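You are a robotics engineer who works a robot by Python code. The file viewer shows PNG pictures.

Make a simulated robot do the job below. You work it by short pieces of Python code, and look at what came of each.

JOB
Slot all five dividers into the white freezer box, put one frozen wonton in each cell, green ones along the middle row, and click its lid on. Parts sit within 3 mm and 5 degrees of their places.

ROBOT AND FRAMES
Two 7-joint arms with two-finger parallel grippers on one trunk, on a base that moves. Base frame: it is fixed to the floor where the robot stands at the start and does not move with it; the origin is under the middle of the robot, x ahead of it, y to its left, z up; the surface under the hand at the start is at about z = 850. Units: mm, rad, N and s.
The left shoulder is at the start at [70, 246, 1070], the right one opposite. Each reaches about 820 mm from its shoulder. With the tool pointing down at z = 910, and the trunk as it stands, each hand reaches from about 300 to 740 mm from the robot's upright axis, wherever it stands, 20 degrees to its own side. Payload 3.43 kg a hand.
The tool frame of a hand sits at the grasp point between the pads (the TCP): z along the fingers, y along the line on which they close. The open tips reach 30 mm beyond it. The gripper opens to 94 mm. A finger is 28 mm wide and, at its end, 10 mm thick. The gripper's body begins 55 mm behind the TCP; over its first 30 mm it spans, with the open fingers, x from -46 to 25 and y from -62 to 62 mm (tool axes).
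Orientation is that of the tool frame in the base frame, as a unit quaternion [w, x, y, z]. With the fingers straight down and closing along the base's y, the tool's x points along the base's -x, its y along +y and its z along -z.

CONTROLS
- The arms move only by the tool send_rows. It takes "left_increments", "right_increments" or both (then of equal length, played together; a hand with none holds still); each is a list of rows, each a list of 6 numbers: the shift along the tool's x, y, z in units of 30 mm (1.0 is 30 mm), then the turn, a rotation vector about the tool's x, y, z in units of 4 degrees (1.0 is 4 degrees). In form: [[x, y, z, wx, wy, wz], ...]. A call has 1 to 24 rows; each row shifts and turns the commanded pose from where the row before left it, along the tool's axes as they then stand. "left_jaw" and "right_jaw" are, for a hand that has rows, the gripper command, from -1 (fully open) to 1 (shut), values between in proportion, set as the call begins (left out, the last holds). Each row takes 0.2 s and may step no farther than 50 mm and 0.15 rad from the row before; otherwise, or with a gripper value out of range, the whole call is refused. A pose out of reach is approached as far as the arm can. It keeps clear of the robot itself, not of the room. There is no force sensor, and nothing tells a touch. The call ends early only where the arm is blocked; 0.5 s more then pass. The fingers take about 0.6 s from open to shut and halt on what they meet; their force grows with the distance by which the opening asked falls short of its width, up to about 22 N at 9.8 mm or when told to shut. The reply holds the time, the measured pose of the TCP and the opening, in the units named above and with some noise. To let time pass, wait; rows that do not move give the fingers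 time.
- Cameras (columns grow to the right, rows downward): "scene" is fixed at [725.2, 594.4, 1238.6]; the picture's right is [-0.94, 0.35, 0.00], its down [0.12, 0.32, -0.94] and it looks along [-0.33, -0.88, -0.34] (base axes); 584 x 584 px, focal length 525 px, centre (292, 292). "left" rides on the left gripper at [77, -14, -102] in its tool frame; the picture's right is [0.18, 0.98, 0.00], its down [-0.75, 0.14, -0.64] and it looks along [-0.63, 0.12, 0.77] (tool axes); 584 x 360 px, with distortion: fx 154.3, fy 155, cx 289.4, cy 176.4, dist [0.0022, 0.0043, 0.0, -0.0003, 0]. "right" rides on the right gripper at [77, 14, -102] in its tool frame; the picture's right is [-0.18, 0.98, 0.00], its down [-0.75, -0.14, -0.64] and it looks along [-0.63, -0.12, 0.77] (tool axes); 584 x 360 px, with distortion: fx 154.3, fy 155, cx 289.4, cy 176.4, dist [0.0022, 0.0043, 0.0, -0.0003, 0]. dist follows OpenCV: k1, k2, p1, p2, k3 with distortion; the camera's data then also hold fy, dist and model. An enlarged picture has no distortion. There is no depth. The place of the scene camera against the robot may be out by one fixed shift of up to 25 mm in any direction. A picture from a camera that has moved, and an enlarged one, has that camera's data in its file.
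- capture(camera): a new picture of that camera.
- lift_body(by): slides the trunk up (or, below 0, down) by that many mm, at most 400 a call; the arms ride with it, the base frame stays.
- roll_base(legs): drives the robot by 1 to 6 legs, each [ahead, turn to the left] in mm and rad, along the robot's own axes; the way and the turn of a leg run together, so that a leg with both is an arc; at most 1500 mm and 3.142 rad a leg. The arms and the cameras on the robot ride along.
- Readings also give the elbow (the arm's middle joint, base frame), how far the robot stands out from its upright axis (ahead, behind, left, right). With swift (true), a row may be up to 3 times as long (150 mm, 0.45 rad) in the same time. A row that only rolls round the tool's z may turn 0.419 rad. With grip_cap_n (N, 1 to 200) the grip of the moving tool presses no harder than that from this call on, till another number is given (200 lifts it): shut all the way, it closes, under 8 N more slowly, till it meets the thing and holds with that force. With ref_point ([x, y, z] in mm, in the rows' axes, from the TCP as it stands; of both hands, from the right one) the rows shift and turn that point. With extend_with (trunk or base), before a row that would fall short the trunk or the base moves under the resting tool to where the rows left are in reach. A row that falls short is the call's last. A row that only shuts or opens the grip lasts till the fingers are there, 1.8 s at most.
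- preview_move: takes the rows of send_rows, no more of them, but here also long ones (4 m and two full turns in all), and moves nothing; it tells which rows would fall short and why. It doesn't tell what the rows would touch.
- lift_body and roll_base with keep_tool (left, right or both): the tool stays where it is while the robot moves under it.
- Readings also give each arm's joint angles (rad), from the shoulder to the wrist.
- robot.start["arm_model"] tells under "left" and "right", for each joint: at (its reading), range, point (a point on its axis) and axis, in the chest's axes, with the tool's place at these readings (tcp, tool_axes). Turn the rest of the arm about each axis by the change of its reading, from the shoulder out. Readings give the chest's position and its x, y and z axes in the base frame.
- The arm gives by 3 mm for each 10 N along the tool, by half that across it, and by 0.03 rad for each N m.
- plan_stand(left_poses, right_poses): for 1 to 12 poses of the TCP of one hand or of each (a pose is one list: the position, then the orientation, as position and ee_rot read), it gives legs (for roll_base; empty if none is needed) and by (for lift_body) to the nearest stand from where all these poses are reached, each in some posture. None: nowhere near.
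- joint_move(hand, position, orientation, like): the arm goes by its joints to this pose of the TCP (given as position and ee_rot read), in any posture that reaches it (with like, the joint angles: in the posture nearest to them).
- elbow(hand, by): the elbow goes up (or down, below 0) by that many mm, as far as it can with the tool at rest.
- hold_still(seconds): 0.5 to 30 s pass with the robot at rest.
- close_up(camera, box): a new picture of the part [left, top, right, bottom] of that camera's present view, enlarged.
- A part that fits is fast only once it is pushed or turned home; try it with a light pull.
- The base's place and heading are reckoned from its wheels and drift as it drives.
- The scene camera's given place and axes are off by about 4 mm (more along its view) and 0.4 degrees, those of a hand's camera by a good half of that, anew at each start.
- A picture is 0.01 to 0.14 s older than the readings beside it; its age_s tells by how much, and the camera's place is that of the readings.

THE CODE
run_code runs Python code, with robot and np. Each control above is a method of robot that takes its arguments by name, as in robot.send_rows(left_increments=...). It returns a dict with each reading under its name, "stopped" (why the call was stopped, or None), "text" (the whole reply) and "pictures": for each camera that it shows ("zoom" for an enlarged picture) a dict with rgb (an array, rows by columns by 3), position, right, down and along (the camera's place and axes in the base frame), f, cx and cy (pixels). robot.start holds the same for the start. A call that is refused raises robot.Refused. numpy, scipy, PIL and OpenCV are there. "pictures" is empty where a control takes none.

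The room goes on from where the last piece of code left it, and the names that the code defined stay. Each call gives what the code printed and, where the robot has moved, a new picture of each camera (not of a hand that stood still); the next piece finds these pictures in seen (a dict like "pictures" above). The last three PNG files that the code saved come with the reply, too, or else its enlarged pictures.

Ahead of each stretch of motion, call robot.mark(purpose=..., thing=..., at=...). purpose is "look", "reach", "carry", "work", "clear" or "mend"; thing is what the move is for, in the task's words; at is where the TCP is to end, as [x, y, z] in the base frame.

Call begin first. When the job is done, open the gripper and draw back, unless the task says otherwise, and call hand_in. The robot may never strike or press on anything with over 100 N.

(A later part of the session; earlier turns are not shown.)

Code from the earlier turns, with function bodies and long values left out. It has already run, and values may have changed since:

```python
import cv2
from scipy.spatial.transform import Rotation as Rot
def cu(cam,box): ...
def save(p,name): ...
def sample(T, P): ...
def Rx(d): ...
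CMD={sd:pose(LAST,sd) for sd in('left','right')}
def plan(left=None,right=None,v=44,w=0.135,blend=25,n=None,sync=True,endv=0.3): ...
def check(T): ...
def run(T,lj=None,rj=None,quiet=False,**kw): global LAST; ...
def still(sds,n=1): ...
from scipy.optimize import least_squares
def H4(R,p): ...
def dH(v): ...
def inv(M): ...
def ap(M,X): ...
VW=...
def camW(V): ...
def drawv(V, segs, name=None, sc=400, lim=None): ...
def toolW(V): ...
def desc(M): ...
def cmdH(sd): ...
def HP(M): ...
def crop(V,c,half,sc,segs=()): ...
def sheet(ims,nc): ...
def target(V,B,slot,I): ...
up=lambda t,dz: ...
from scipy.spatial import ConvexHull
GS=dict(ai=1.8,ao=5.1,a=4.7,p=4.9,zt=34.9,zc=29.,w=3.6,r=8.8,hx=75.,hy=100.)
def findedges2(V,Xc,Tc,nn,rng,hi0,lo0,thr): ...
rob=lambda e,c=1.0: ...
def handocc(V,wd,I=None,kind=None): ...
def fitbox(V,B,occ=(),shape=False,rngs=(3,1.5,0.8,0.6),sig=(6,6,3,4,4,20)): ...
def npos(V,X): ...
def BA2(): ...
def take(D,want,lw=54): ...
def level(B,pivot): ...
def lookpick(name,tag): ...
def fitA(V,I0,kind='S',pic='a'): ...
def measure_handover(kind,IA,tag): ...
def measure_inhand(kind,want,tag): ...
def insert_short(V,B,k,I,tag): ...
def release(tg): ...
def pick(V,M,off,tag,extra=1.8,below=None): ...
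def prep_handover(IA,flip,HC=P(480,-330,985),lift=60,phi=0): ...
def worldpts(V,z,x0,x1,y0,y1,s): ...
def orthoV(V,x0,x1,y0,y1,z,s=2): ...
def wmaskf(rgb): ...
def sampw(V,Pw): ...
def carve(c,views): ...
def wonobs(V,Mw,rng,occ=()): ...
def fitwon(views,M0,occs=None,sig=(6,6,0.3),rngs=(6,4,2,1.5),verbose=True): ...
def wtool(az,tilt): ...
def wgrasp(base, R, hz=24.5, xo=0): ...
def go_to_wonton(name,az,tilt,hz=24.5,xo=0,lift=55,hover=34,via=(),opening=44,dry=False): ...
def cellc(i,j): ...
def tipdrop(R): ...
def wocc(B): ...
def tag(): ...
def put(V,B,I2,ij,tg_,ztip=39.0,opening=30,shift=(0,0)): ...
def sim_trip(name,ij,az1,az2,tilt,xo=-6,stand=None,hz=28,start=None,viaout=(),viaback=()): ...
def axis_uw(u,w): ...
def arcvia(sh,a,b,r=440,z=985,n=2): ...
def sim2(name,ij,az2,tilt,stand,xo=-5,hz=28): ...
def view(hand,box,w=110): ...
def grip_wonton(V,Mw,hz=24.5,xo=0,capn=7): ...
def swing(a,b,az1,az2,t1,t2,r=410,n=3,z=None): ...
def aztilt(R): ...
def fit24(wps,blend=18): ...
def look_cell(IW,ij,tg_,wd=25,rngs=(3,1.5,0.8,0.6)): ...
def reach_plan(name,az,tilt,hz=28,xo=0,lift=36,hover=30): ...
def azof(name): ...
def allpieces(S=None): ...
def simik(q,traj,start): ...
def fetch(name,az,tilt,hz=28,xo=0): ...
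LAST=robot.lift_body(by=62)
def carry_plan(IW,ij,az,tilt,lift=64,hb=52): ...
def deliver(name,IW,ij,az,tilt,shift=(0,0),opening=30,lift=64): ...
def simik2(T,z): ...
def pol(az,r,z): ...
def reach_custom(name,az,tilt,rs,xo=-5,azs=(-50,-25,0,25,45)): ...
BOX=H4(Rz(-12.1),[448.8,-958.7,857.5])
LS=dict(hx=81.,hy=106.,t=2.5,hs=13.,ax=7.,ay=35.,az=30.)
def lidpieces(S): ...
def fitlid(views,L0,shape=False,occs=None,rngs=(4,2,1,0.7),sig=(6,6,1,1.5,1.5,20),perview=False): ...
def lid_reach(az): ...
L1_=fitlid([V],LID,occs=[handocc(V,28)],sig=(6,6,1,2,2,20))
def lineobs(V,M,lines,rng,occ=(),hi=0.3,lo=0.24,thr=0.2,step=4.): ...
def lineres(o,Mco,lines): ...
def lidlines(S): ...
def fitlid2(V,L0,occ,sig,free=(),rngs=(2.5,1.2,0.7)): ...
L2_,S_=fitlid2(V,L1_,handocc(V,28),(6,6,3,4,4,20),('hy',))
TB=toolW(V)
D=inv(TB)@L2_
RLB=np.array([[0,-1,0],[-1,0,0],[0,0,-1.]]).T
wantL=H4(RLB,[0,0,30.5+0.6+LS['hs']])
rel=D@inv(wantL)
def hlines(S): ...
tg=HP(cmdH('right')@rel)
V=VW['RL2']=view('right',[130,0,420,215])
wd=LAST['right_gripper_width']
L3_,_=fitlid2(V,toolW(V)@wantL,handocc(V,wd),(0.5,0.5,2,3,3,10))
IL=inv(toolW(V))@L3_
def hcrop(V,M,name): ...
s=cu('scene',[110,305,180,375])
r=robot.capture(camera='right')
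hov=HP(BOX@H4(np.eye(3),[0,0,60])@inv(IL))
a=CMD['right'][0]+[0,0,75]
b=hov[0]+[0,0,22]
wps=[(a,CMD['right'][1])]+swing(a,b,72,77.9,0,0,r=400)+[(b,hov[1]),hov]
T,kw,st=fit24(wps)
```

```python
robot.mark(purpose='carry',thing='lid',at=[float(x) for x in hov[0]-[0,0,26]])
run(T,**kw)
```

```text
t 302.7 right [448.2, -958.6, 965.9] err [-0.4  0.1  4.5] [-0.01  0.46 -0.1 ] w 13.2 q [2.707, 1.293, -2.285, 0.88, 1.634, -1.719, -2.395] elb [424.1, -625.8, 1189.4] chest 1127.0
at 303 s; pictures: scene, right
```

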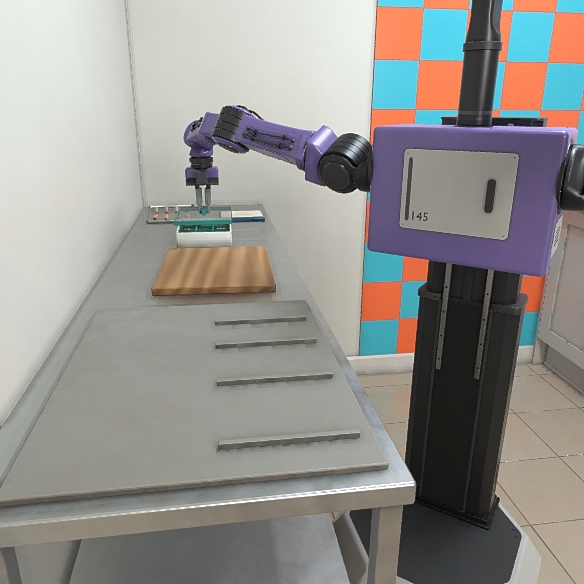

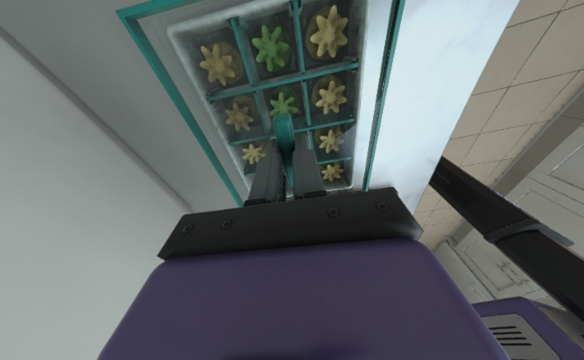

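```python
V=view('right',[110,0,420,215])
L1,_=fitlid2(V,toolW(V)@IL,handocc(V,13.2),(2,2,2,2,2,2))
I1=inv(toolW(V))@L1;print('in hand',desc(I1) , np.round(I1,3))
B1=fitbox(V,BOX,handocc(V,13.2)+wocc(BOX),sig=(6,6,0.8,1.5,1.5,15))
print(desc(B1));print('lid in box',np.round(inv(B1)@L1,3))
segs=[ap(L1,np.array(l[:2])) for l in lidlines(LS)]
print(GS)
drawv(V,segs,'lidhover',600)
drawv(V,[],'lidhover_raw',600)
```

```text
lid lines [42 36  0  5] 0.06 [-0.09  0.07 -0.17  0.36 -0.04 -2.87]
in hand ([-0.2, -0.1, 44.1], [[-0.001, -1.0, -0.0], [-1.0, 0.001, -0.002], [0.002, 0.0, -1.0]]) [[-1.00e-03 -1.00e+00  2.00e-03 -2.33e-01]
 [-1.00e+00  1.00e-03  0.00e+00 -1.31e-01]
 [-0.00e+00 -2.00e-03 -1.00e+00  4.41e+01]
 [ 0.00e+00  0.00e+00  0.00e+00  1.00e+00]]
box fit 141 0.32 shift [-0.48 -0.13 -0.34  1.91  0.08  0.71]
([448.3, -958.7, 857.2], [[0.978, -0.209, -0.0], [0.209, 0.978, 0.002], [-0.0, -0.002, 1.0]])
lid in box [[ 1.0000e+00  6.0000e-03  8.0000e-03 -8.8900e-01]
 [-6.0000e-03  1.0000e+00  6.0000e-03  2.5000e-02]
 [-8.0000e-03 -6.0000e-03  1.0000e+00  6.3274e+01]
 [ 0.0000e+00  0.0000e+00  0.0000e+00  1.0000e+00]]
{'ai': np.float64(1.807167707347637), 'ao': np.float64(4.912354854198274), 'a': np.float64(4.385139227815759), 'p': np.float64(4.837018422383602), 'zt': np.float64(35.228122883948984), 'zc': np.float64(29.818603295705678), 'w': np.float64(3.631536239578114), 'r': np.float64(8.835954507996693), 'hx': np.float64(74.89673465245028), 'hy': np.float64(100.02040571329566)}
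at 303 s; pictures: lidhover.png, lidhover_raw.png
```

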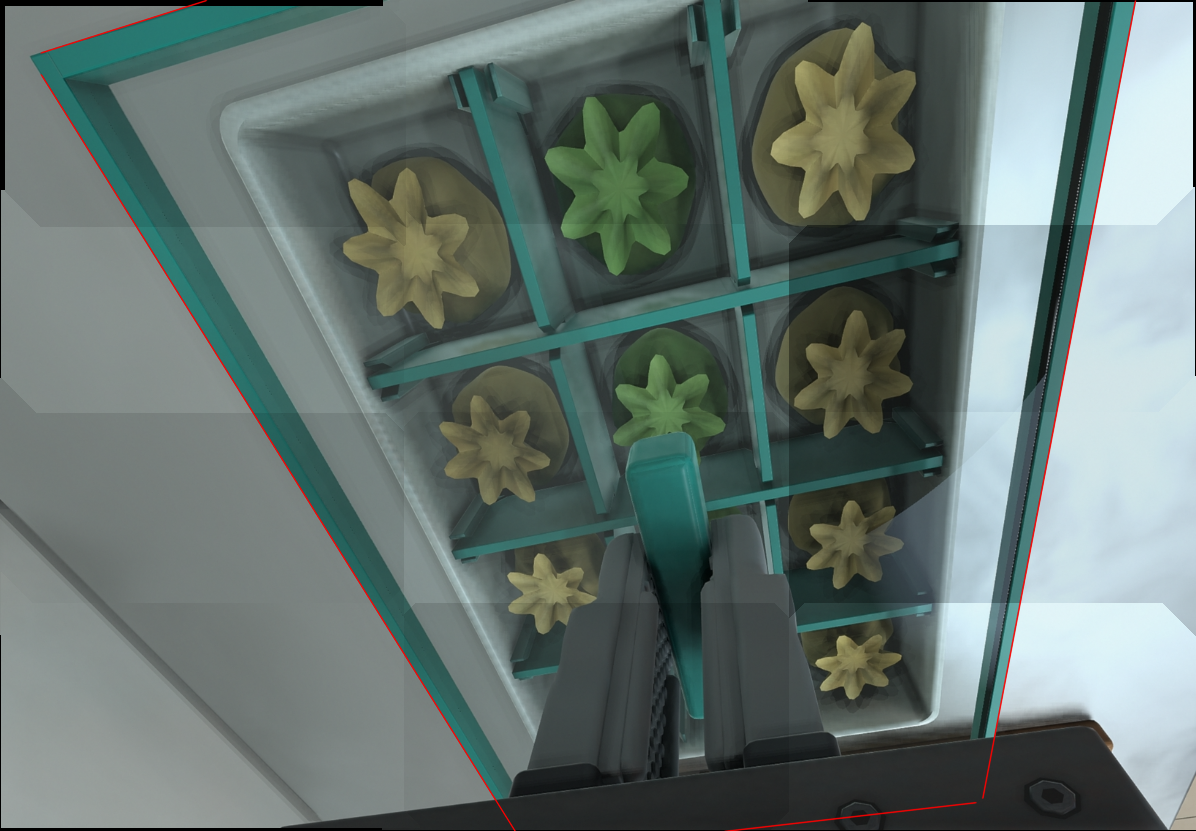

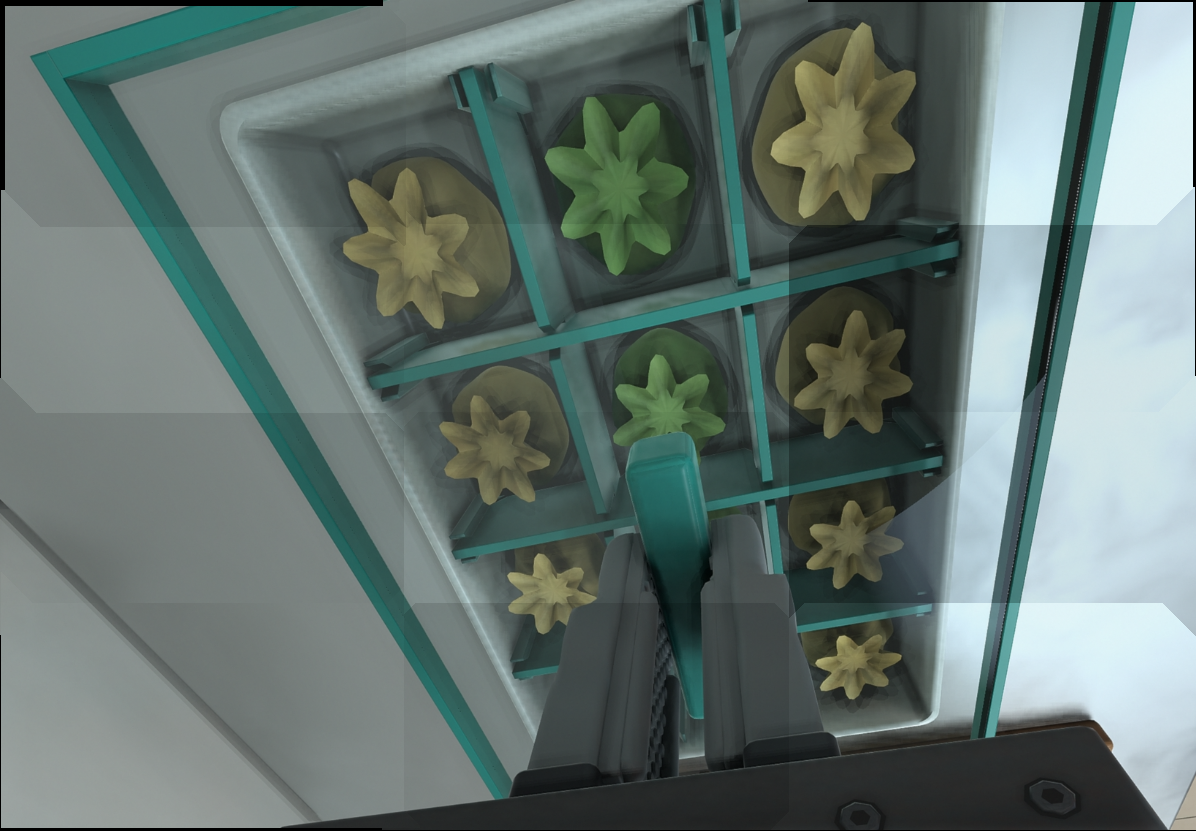

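```python
z=robot.close_up(camera='scene',box=[160,180,250,270]);save(z['pictures']['zoom']['rgb'],'scene_zoom')
Bl=level(B1,[0,0,40])
tg=target(V,Bl,H4(np.eye(3),[0,0,46]),I1);print(tg[0],tg[0]-CMD['right'][0],np.degrees(Rot.from_matrix(tg[1]@CMD['right'][1].T).as_rotvec()))
V2=view('right',[110,0,420,215])
L2,_=fitlid2(V2,toolW(V2)@I1,handocc(V2,13.2),(2,2,2,2,2,2))
B2=fitbox(V2,Bl,handocc(V2,13.2)+wocc(BOX),sig=(6,6,3,4,4,15))
print(np.round(inv(B2)@L2,4));print(desc(B2),desc(L2))
```

```text
[ 449.22954247 -958.95650223  944.16179804] [  0.65028479  -0.21536767 -17.26926939] [ 0.11859388 -0.4801857   0.33609848]
lid lines [42 36  0  5] 0.04 [ 0.    0.01  0.   -0.03 -0.04 -0.15]
box fit 141 0.26 shift [-0.03  0.15  0.03  3.96  0.62  0.13]
[[ 1.00000e+00  6.10000e-03  7.10000e-03 -8.93900e-01]
 [-6.20000e-03  1.00000e+00  7.80000e-03  9.07000e-02]
 [-7.00000e-03 -7.80000e-03  9.99900e-01  6.32421e+01]
 [ 0.00000e+00  0.00000e+00  0.00000e+00  1.00000e+00]]
([448.3, -958.6, 857.2], [[0.978, -0.209, -0.001], [0.209, 0.978, 0.004], [-0.0, -0.004, 1.0]]) ([447.4, -958.6, 920.4], [[0.977, -0.215, -0.008], [0.215, 0.977, -0.004], [0.008, 0.002, 1.0]])
at 303 s; pictures: scene_zoom.png
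```

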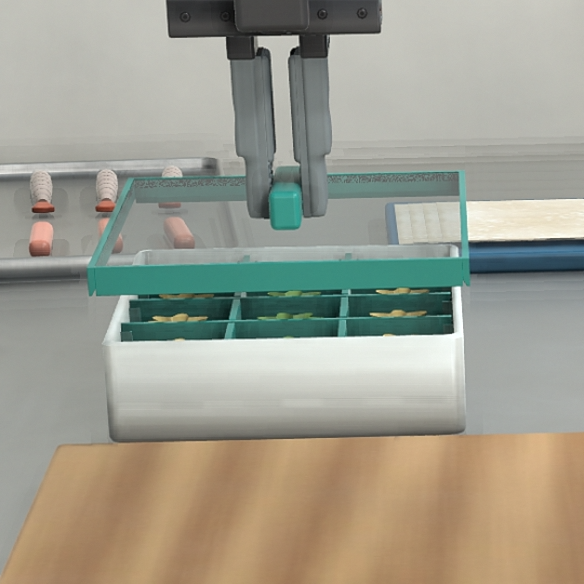

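```python
Bl=level(B2,[0,0,40]);I1=inv(toolW(V2))@L2
tg=target(V2,Bl,H4(np.eye(3),[0,0,45]),I1)
T=plan(right=[tg],v=8,w=0.05);print(len(T['right']))
run(T)
V=view('right',[110,0,420,215])
L3,_=fitlid2(V,toolW(V)@I1,handocc(V,13.2),(2,2,2,2,2,2))
B3=fitbox(V,Bl,handocc(V,13.2)+wocc(BOX),sig=(6,6,3,4,4,15))
print(np.round(inv(B3)@L3,4));print(desc(B3),desc(L3))
drawv(V,[],'lidhover_raw',600)
z=robot.close_up(camera='scene',box=[160,180,250,270]);save(z['pictures']['zoom']['rgb'],'scene_zoom')
```

```text
4
t 304.0 right [449.2, -959.5, 945.9] err [-0.  -0.5  2.7] [-0.28  0.39  0.12] w 13.2 q [2.618, 1.321, -2.203, 0.894, 1.655, -1.679, -2.435] elb [423.3, -623.8, 1180.1] chest 1128.4
lid lines [42 36  0  5] 0.05 [-0.01  0.01 -0.   -0.03 -0.05 -0.02]
box fit 125 0.24 shift [ 0.7   1.38 -0.8   4.63 -0.88 -0.04]
[[ 1.00000e+00 -3.90000e-03 -1.90000e-03  5.83000e-01]
 [ 3.90000e-03  1.00000e+00  7.00000e-03  4.12600e-01]
 [ 1.90000e-03 -7.00000e-03  1.00000e+00  4.42045e+01]
 [ 0.00000e+00  0.00000e+00  0.00000e+00  1.00000e+00]]
([449.3, -957.6, 856.4], [[0.978, -0.209, 0.001], [0.209, 0.978, 0.005], [-0.002, -0.004, 1.0]]) ([449.8, -957.5, 900.6], [[0.979, -0.205, 0.003], [0.205, 0.979, -0.002], [-0.002, 0.003, 1.0]])
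at 304 s; pictures: scene, right, lidhover_raw.png, scene_zoom.png
```

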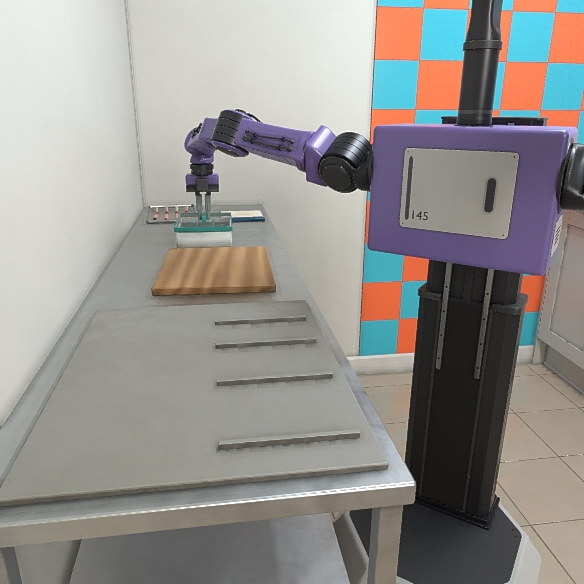

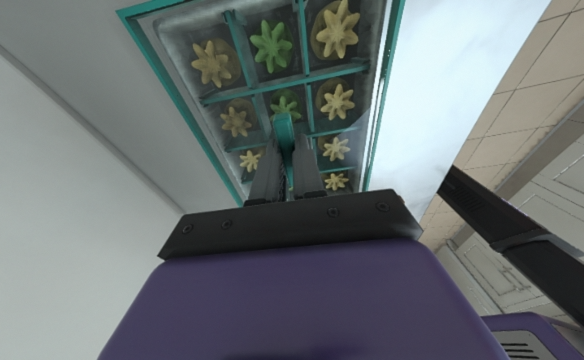

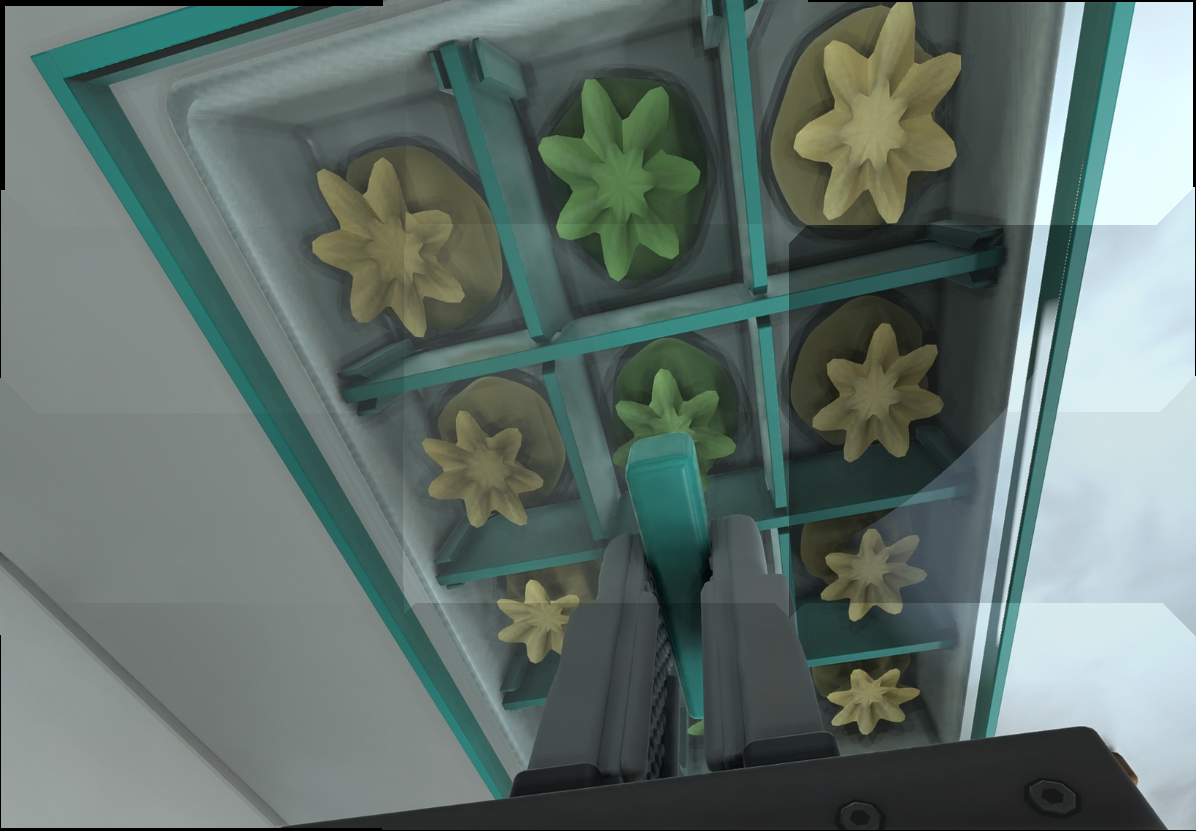

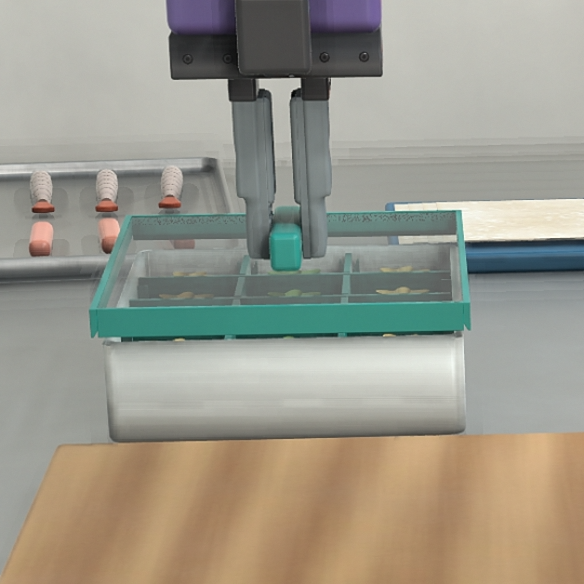

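```python
im=z['pictures']['zoom']['rgb'];zp=z['pictures']['zoom']
a=cv2.resize(im[295:385,70:160],None,fx=7,fy=7,interpolation=cv2.INTER_CUBIC);b=cv2.resize(im[295:385,410:500],None,fx=7,fy=7,interpolation=cv2.INTER_CUBIC)
save(np.hstack([a,b]),'corners')
def orth(V,B,zz,x0,x1,y0,y1,s=6):
    gx,gy=np.meshgrid(np.arange(x0,x1,1/s),np.arange(y1,y0,-1/s))
    X=ap(B,np.stack([gx,gy,np.full_like(gx,zz)],-1))
    return np.ascontiguousarray(sample(V['T'],ap(V['C'],ap(inv(camW(V)),X))).clip(0,255).astype(np.uint8))
print(ap(inv(B3),camW(V)[:3,3]),ap(inv(B3),np.array(zp['position'])))
for nm,(VV,BB) in dict(o_low=(V,B3),o_high=(V2,B2)).items():
    o=orth(VV,BB,42,-100,100,-120,120,5)
    for xx in(-78,-75,75,78): o[::12,int((xx+100)*5)]=(255,0,0)
    for yy in(-103,-100,100,103): o[int((120-yy)*5),::12]=(255,0,0)
    save(o,nm)
```

```text
[-13.75912836 -73.23245646 189.36508111] [ -53.79288151 1576.9894804   374.95515862]
at 304 s; pictures: corners.png, o_low.png, o_high.png
```

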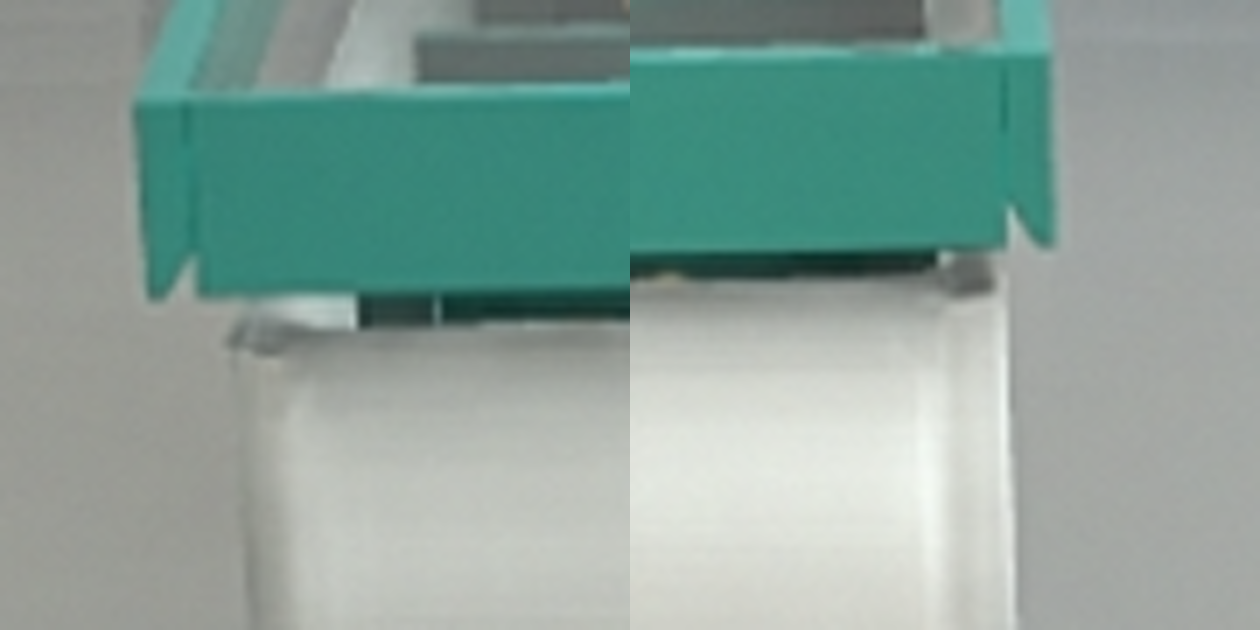

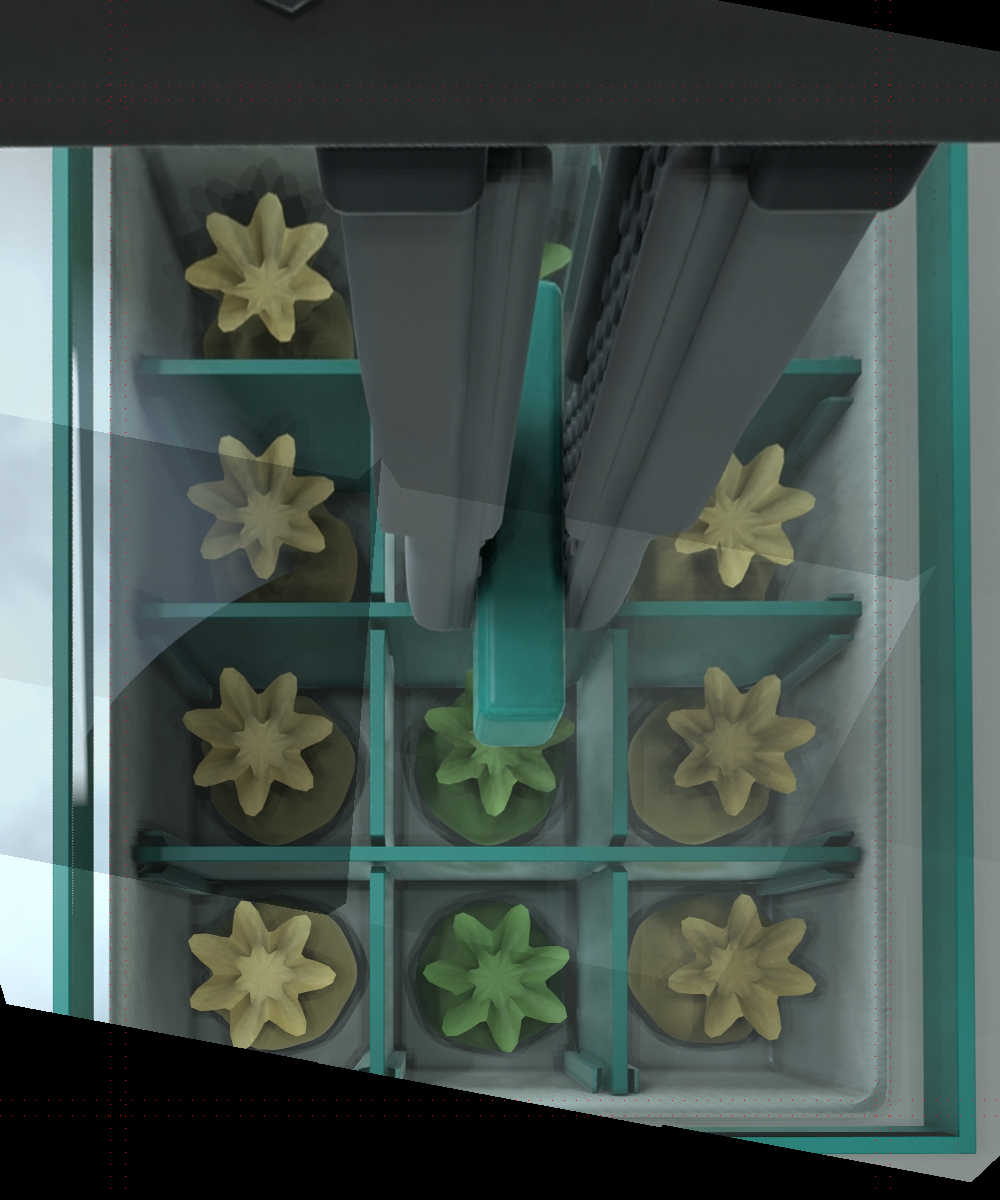

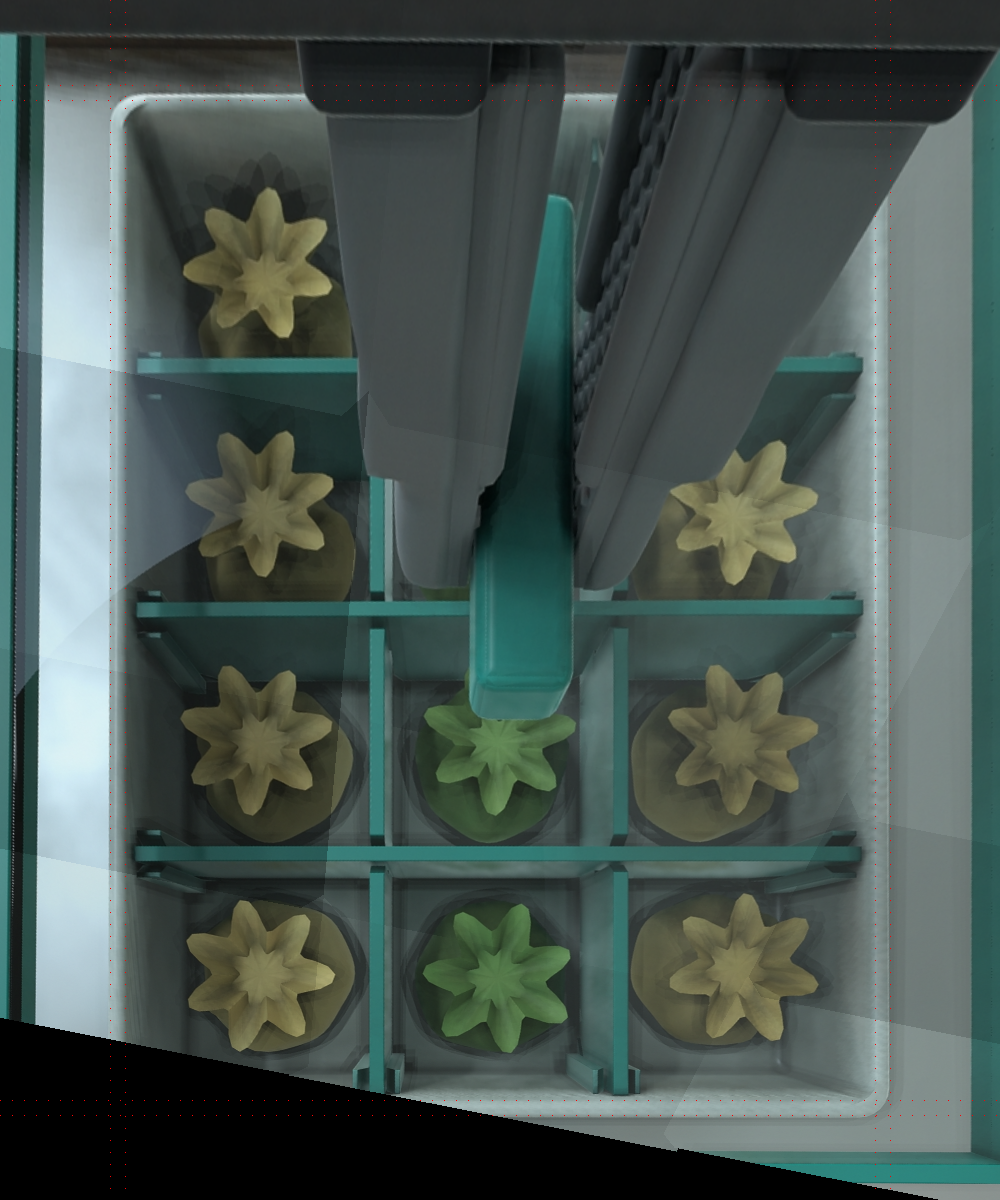

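```python
I1=inv(toolW(V))@L3
Bt=B3@H4(Rx(-0.12),[-0.15,-0.3,0])
t1=target(V,Bt,H4(np.eye(3),[0,0,41.5]),I1)
print(t1[0]-CMD['right'][0],np.degrees(Rot.from_matrix(t1[1]@CMD['right'][1].T).as_rotvec()))
T={'right':[t1]+[up(t1,-d) for d in (3,6,9,12,15,17.5,17.5)]}
robot.mark(purpose='work',thing='lid',at=[float(x) for x in t1[0]-[0,0,9]])
run(T)
def lidstate(tagn,B=None):
    global V,Lc,Bc,I1
    V=view('right',[110,0,420,215])
    Lc,_=fitlid2(V,toolW(V)@I1,handocc(V,13.2),(2,2,2,2,2,2),rngs=(4,2.5,1.2,0.7))
    Bc=fitbox(V,Bl if B is None else B,handocc(V,13.2)+wocc(BOX),sig=(6,6,3,4,4,15))
    I1=inv(toolW(V))@Lc
    print('lid in box',np.round(inv(Bc)@Lc,4));print('box',desc(Bc),'lid',desc(Lc),'in hand',desc(I1))
    drawv(V,[],'lid_'+tagn,600)
    z=robot.close_up(camera='scene',box=[160,180,250,270]);save(z['pictures']['zoom']['rgb'],'sz_'+tagn);return z['pictures']['zoom']['rgb']
Z0=im
Z1=lidstate('p1')
```

```text
[-0.79018699 -0.6584214  -2.71710148] [ 0.29738065  0.04859275 -0.22214989]
t 305.7 right [449.3, -958.7, 935.0] err [ 0.9  0.9 12. ] [-0.57  0.34  0.27] w 13.2 q [2.531, 1.363, -2.149, 0.871, 1.707, -1.682, -2.431] elb [423.4, -626.4, 1167.9] chest 1130.3
Traceback (most recent call last):
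  File "code109", line 10, in lidstate
    V=view('right',[110,0,420,215])
  File "code78", line 6, in view
    def view(hand,box,w=110): return mkview(tiles(hand,box,w),hand,2)
                                     ~~~~~~^^^^^^^^^^^^^^^^^^^^^^^^^^
  File "code23", line 7, in mkview
    return dict(T=T,hand=hand,frame=frame,C=camH(T[0]),e=np.zeros(6))
                                            ~~~~^^^^^^
  File "code21", line 7, in camH
    def camH(p): return H4(orth(np.stack([p['right'],p['down'],p['along']],1)),p['position'])
                           ~~~~^^^^^^^^^^^^^^^^^^^^^^^^^^^^^^^^^^^^^^^^^^^^^^^
TypeError: orth() missing 6 required positional arguments: 'B', 'zz', 'x0', 'x1', 'y0', and 'y1'
at 306 s; pictures: scene, right, 1169_zoom.png, 1170_zoom.png, 1171_zoom.png
```

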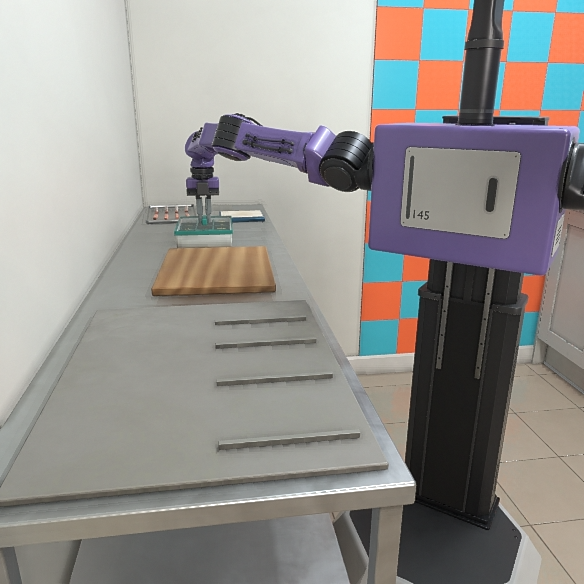

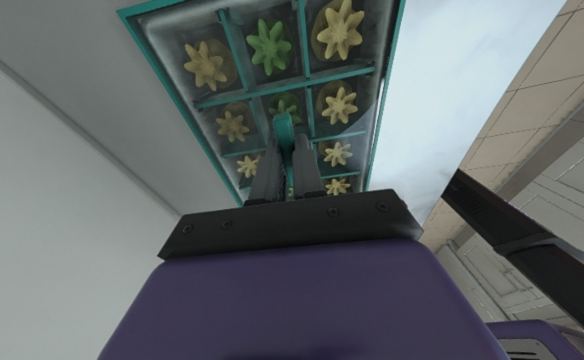

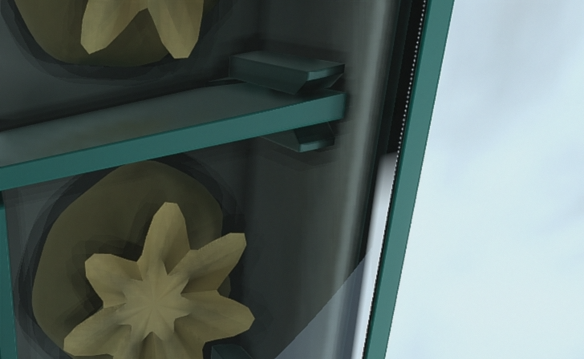

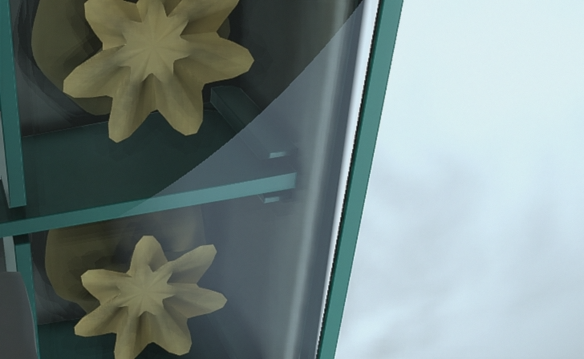

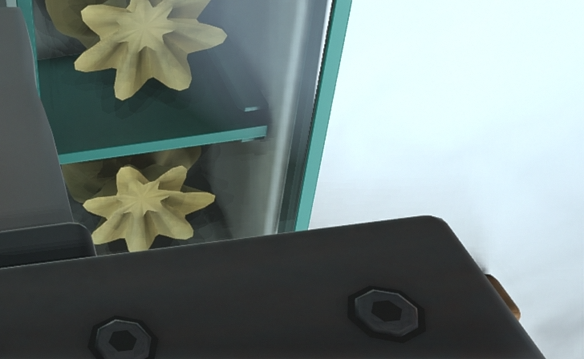

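```python
orthoP=orth
def orth(M):
    U,_,Vt=np.linalg.svd(np.array(M,float));return U@Vt
Z1=lidstate('p1')
def cornersheet(Zs,name):
    rows=[]
    for im in Zs:
        a=cv2.resize(im[295:385,70:160],None,fx=5,fy=5,interpolation=cv2.INTER_CUBIC);b=cv2.resize(im[295:385,410:500],None,fx=5,fy=5,interpolation=cv2.INTER_CUBIC);rows.append(np.hstack([a,b]))
    save(np.vstack(rows),name)
cornersheet([Z0,Z1],'corners')
```

```text
lid lines [42 36  0  5] 0.04 [-0.21  0.05 -0.03  0.05 -0.02 -0.68]
box fit 143 0.24 shift [ 1.19 -0.4  -0.05  5.06 -1.39 -0.22]
lid in box [[ 1.00000e+00 -2.10000e-03 -2.20000e-03 -2.86000e-01]
 [ 2.10000e-03  1.00000e+00  5.10000e-03  7.62000e-02]
 [ 2.20000e-03 -5.10000e-03  1.00000e+00  3.36019e+01]
 [ 0.00000e+00  0.00000e+00  0.00000e+00  1.00000e+00]]
box ([449.4, -959.4, 857.1], [[0.978, -0.209, 0.001], [0.209, 0.978, 0.005], [-0.002, -0.005, 1.0]]) lid ([449.0, -959.5, 890.7], [[0.978, -0.207, 0.004], [0.207, 0.978, -0.0], [-0.004, 0.001, 1.0]]) in hand ([-0.3, 0.1, 44.1], [[-0.0, -1.0, -0.0], [-1.0, 0.0, -0.002], [0.002, 0.0, -1.0]])
at 306 s; pictures: lid_p1.png, sz_p1.png, corners.png
```

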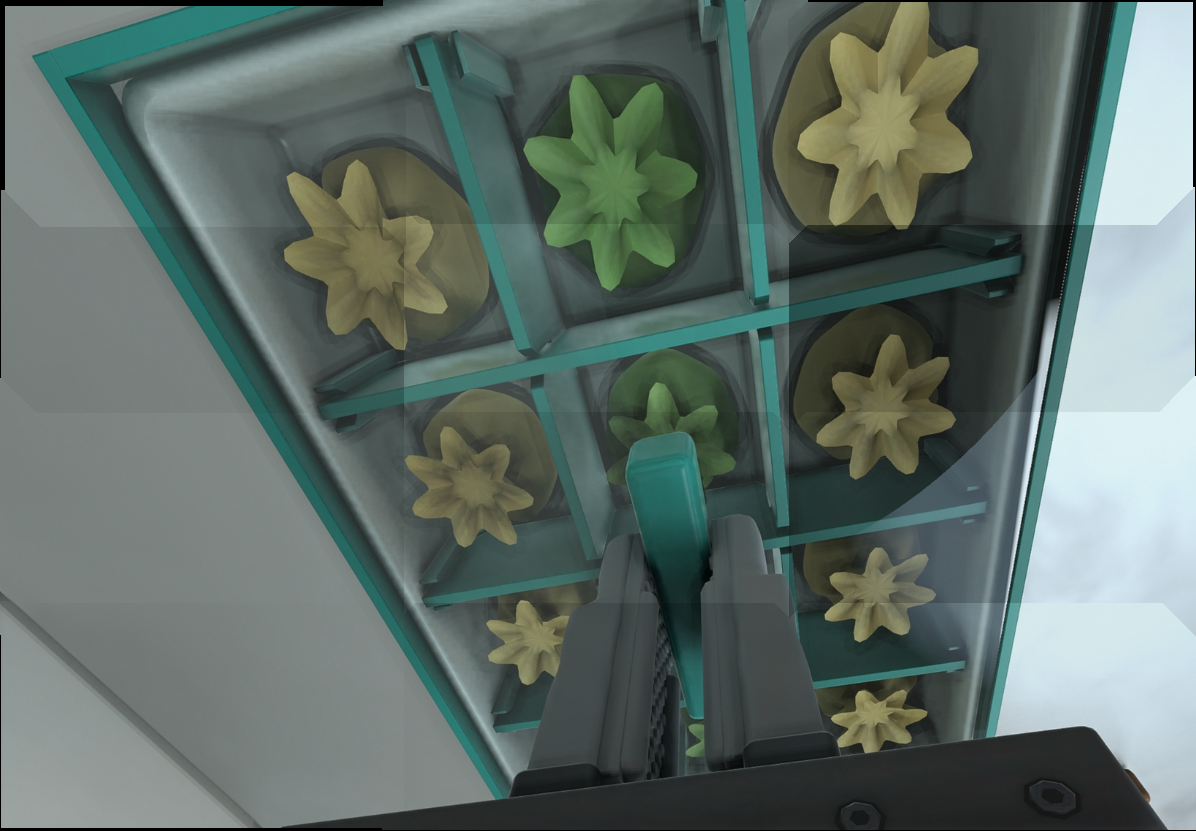

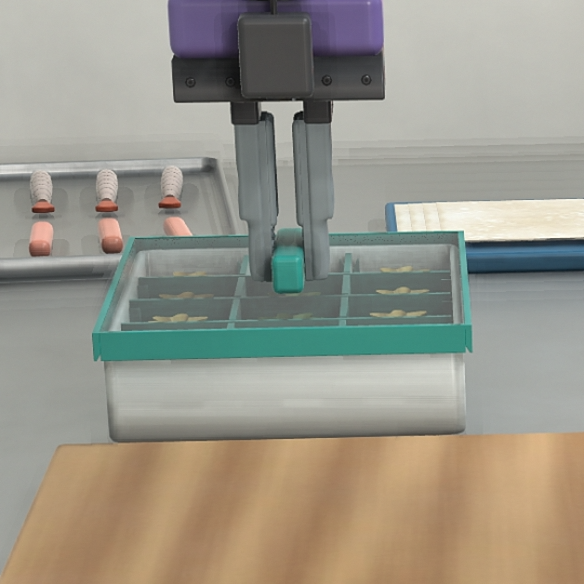

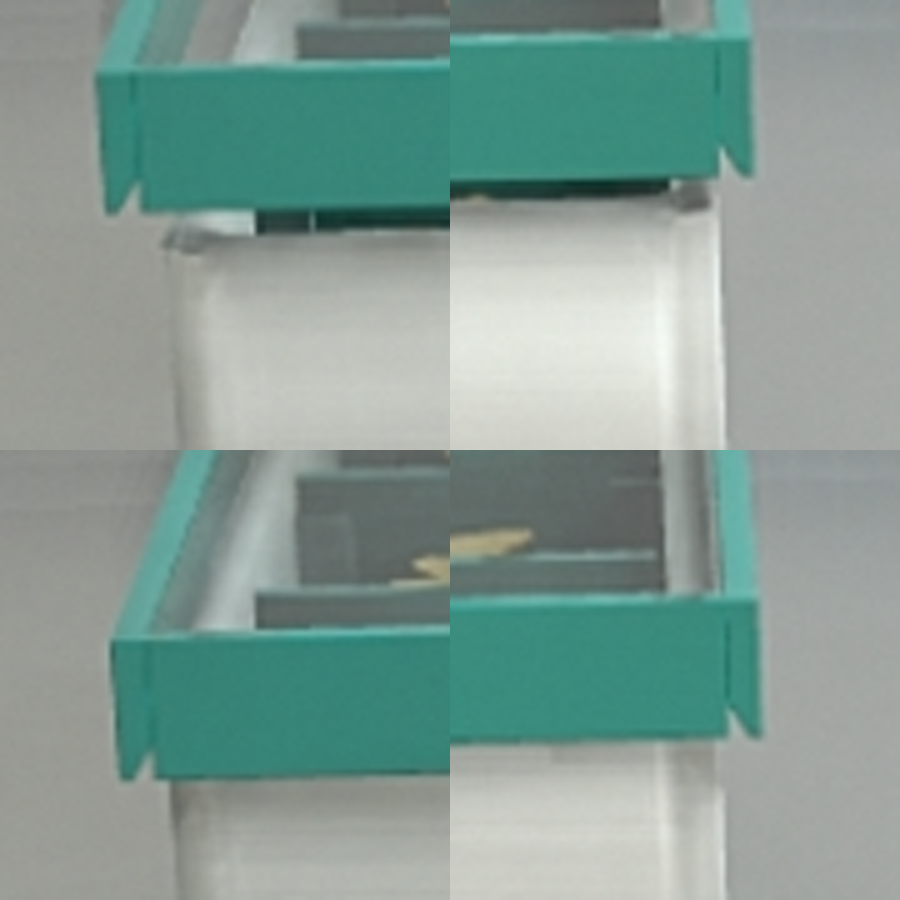

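```python
def farside(n=4):
    ims=[robot.close_up(camera='scene',box=[174,204,238,230])['pictures']['zoom'] for _ in range(n)]
    return np.mean([p['rgb'].astype(float) for p in ims],0).astype(np.uint8),ims[0]
f1,p=farside();print(f1.shape,p['f'],p['cx'],p['cy'])
save(cv2.resize(f1,None,fx=2.4,fy=2.4,interpolation=cv2.INTER_CUBIC),'far1')
a=cv2.resize(Z0[200:265,110:290],None,fx=7,fy=7,interpolation=cv2.INTER_CUBIC);b=cv2.resize(Z1[215:280,110:290],None,fx=7,fy=7,interpolation=cv2.INTER_CUBIC)
save(np.vstack([a,b]),'far2')
z=robot.close_up(camera='right',box=[110,0,170,40]);save(cv2.resize(z['pictures']['zoom']['rgb'],None,fx=2,fy=2,interpolation=cv2.INTER_CUBIC),'hc1')
for Zi,r0 in((Z0,208),(Z1,228)):
    print([tuple(Zi[r,160:230].mean(0).round().astype(int).tolist())+(round(Zi[r,160:230,1].std(),0),) for r in range(r0,r0+34)])
```

```text
(584, 584, 3) 4793.2 1076.8 976.4
[(132, 129, 124, np.float64(22.0)), (135, 135, 130, np.float64(15.0)), (133, 134, 129, np.float64(18.0)), (130, 132, 126, np.float64(21.0)), (127, 132, 127, np.float64(24.0)), (125, 142, 136, np.float64(24.0)), (110, 144, 137, np.float64(18.0)), (74, 115, 108, np.float64(7.0)), (79, 114, 107, np.float64(5.0)), (100, 124, 119, np.float64(7.0)), (106, 127, 122, np.float64(6.0)), (104, 123, 119, np.float64(7.0)), (101, 120, 115, np.float64(8.0)), (102, 120, 116, np.float64(8.0)), (104, 122, 118, np.float64(7.0)), (102, 121, 117, np.float64(8.0)), (104, 125, 120, np.float64(4.0)), (103, 125, 120, np.float64(2.0)), (103, 125, 120, np.float64(1.0)), (103, 125, 120, np.float64(1.0)), (103, 125, 119, np.float64(1.0)), (103, 124, 119, np.float64(1.0)), (103, 124, 119, np.float64(1.0)), (103, 123, 118, np.float64(2.0)), (103, 121, 116, np.float64(2.0)), (101, 116, 112, np.float64(2.0)), (98, 110, 107, np.float64(2.0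)), (98, 108, 105, np.float64(1.0)), (98, 107, 104, np.float64(1.0)), (97, 104, 101, np.float64(2.0)), (97, 102, 99, np.float64(1.0)), (128, 130, 126, np.float64(24.0)), (145, 143, 138, np.float64(17.0)), (145, 141, 137, np.float64(17.0))]
[(173, 157, 147, np.float64(19.0)), (173, 157, 147, np.float64(19.0)), (173, 157, 147, np.float64(19.0)), (174, 157, 147, np.float64(19.0)), (175, 158, 148, np.float64(19.0)), (174, 158, 148, np.float64(18.0)), (169, 162, 151, np.float64(18.0)), (152, 164, 154, np.float64(18.0)), (109, 139, 131, np.float64(20.0)), (67, 100, 93, np.float64(8.0)), (92, 116, 110, np.float64(8.0)), (101, 118, 114, np.float64(7.0)), (102, 118, 114, np.float64(4.0)), (102, 117, 113, np.float64(4.0)), (101, 115, 111, np.float64(4.0)), (100, 114, 110, np.float64(3.0)), (100, 114, 110, np.float64(3.0)), (100, 113, 109, np.float64(3.0)), (98, 110, 107, np.float64(4.0)), (98, 109, 106, np.float64(3.0)), (115, 125, 122, np.float64(12.0)), (147, 155, 152, np.float64(12.0)), (160, 168, 164, np.float64(4.0)), (156, 163, 159, np.float64(7.0)), (157, 164, 159, np.float64(5.0)), (154, 161, 156, np.float64(5.0)), (155, 161, 156, np.float64(5.0)), (150, 156, 151, np.float64(5.0)), (148, 154, 149, np.float64(5.0)), (147, 152, 148, np.float64(5.0)), (146, 151, 146, np.float64(6.0)), (144, 149, 145, np.float64(6.0)), (143, 148, 143, np.float64(5.0)), (142, 146, 141, np.float64(5.0))]
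at 306 s; pictures: far1.png, far2.png, hc1.png
```

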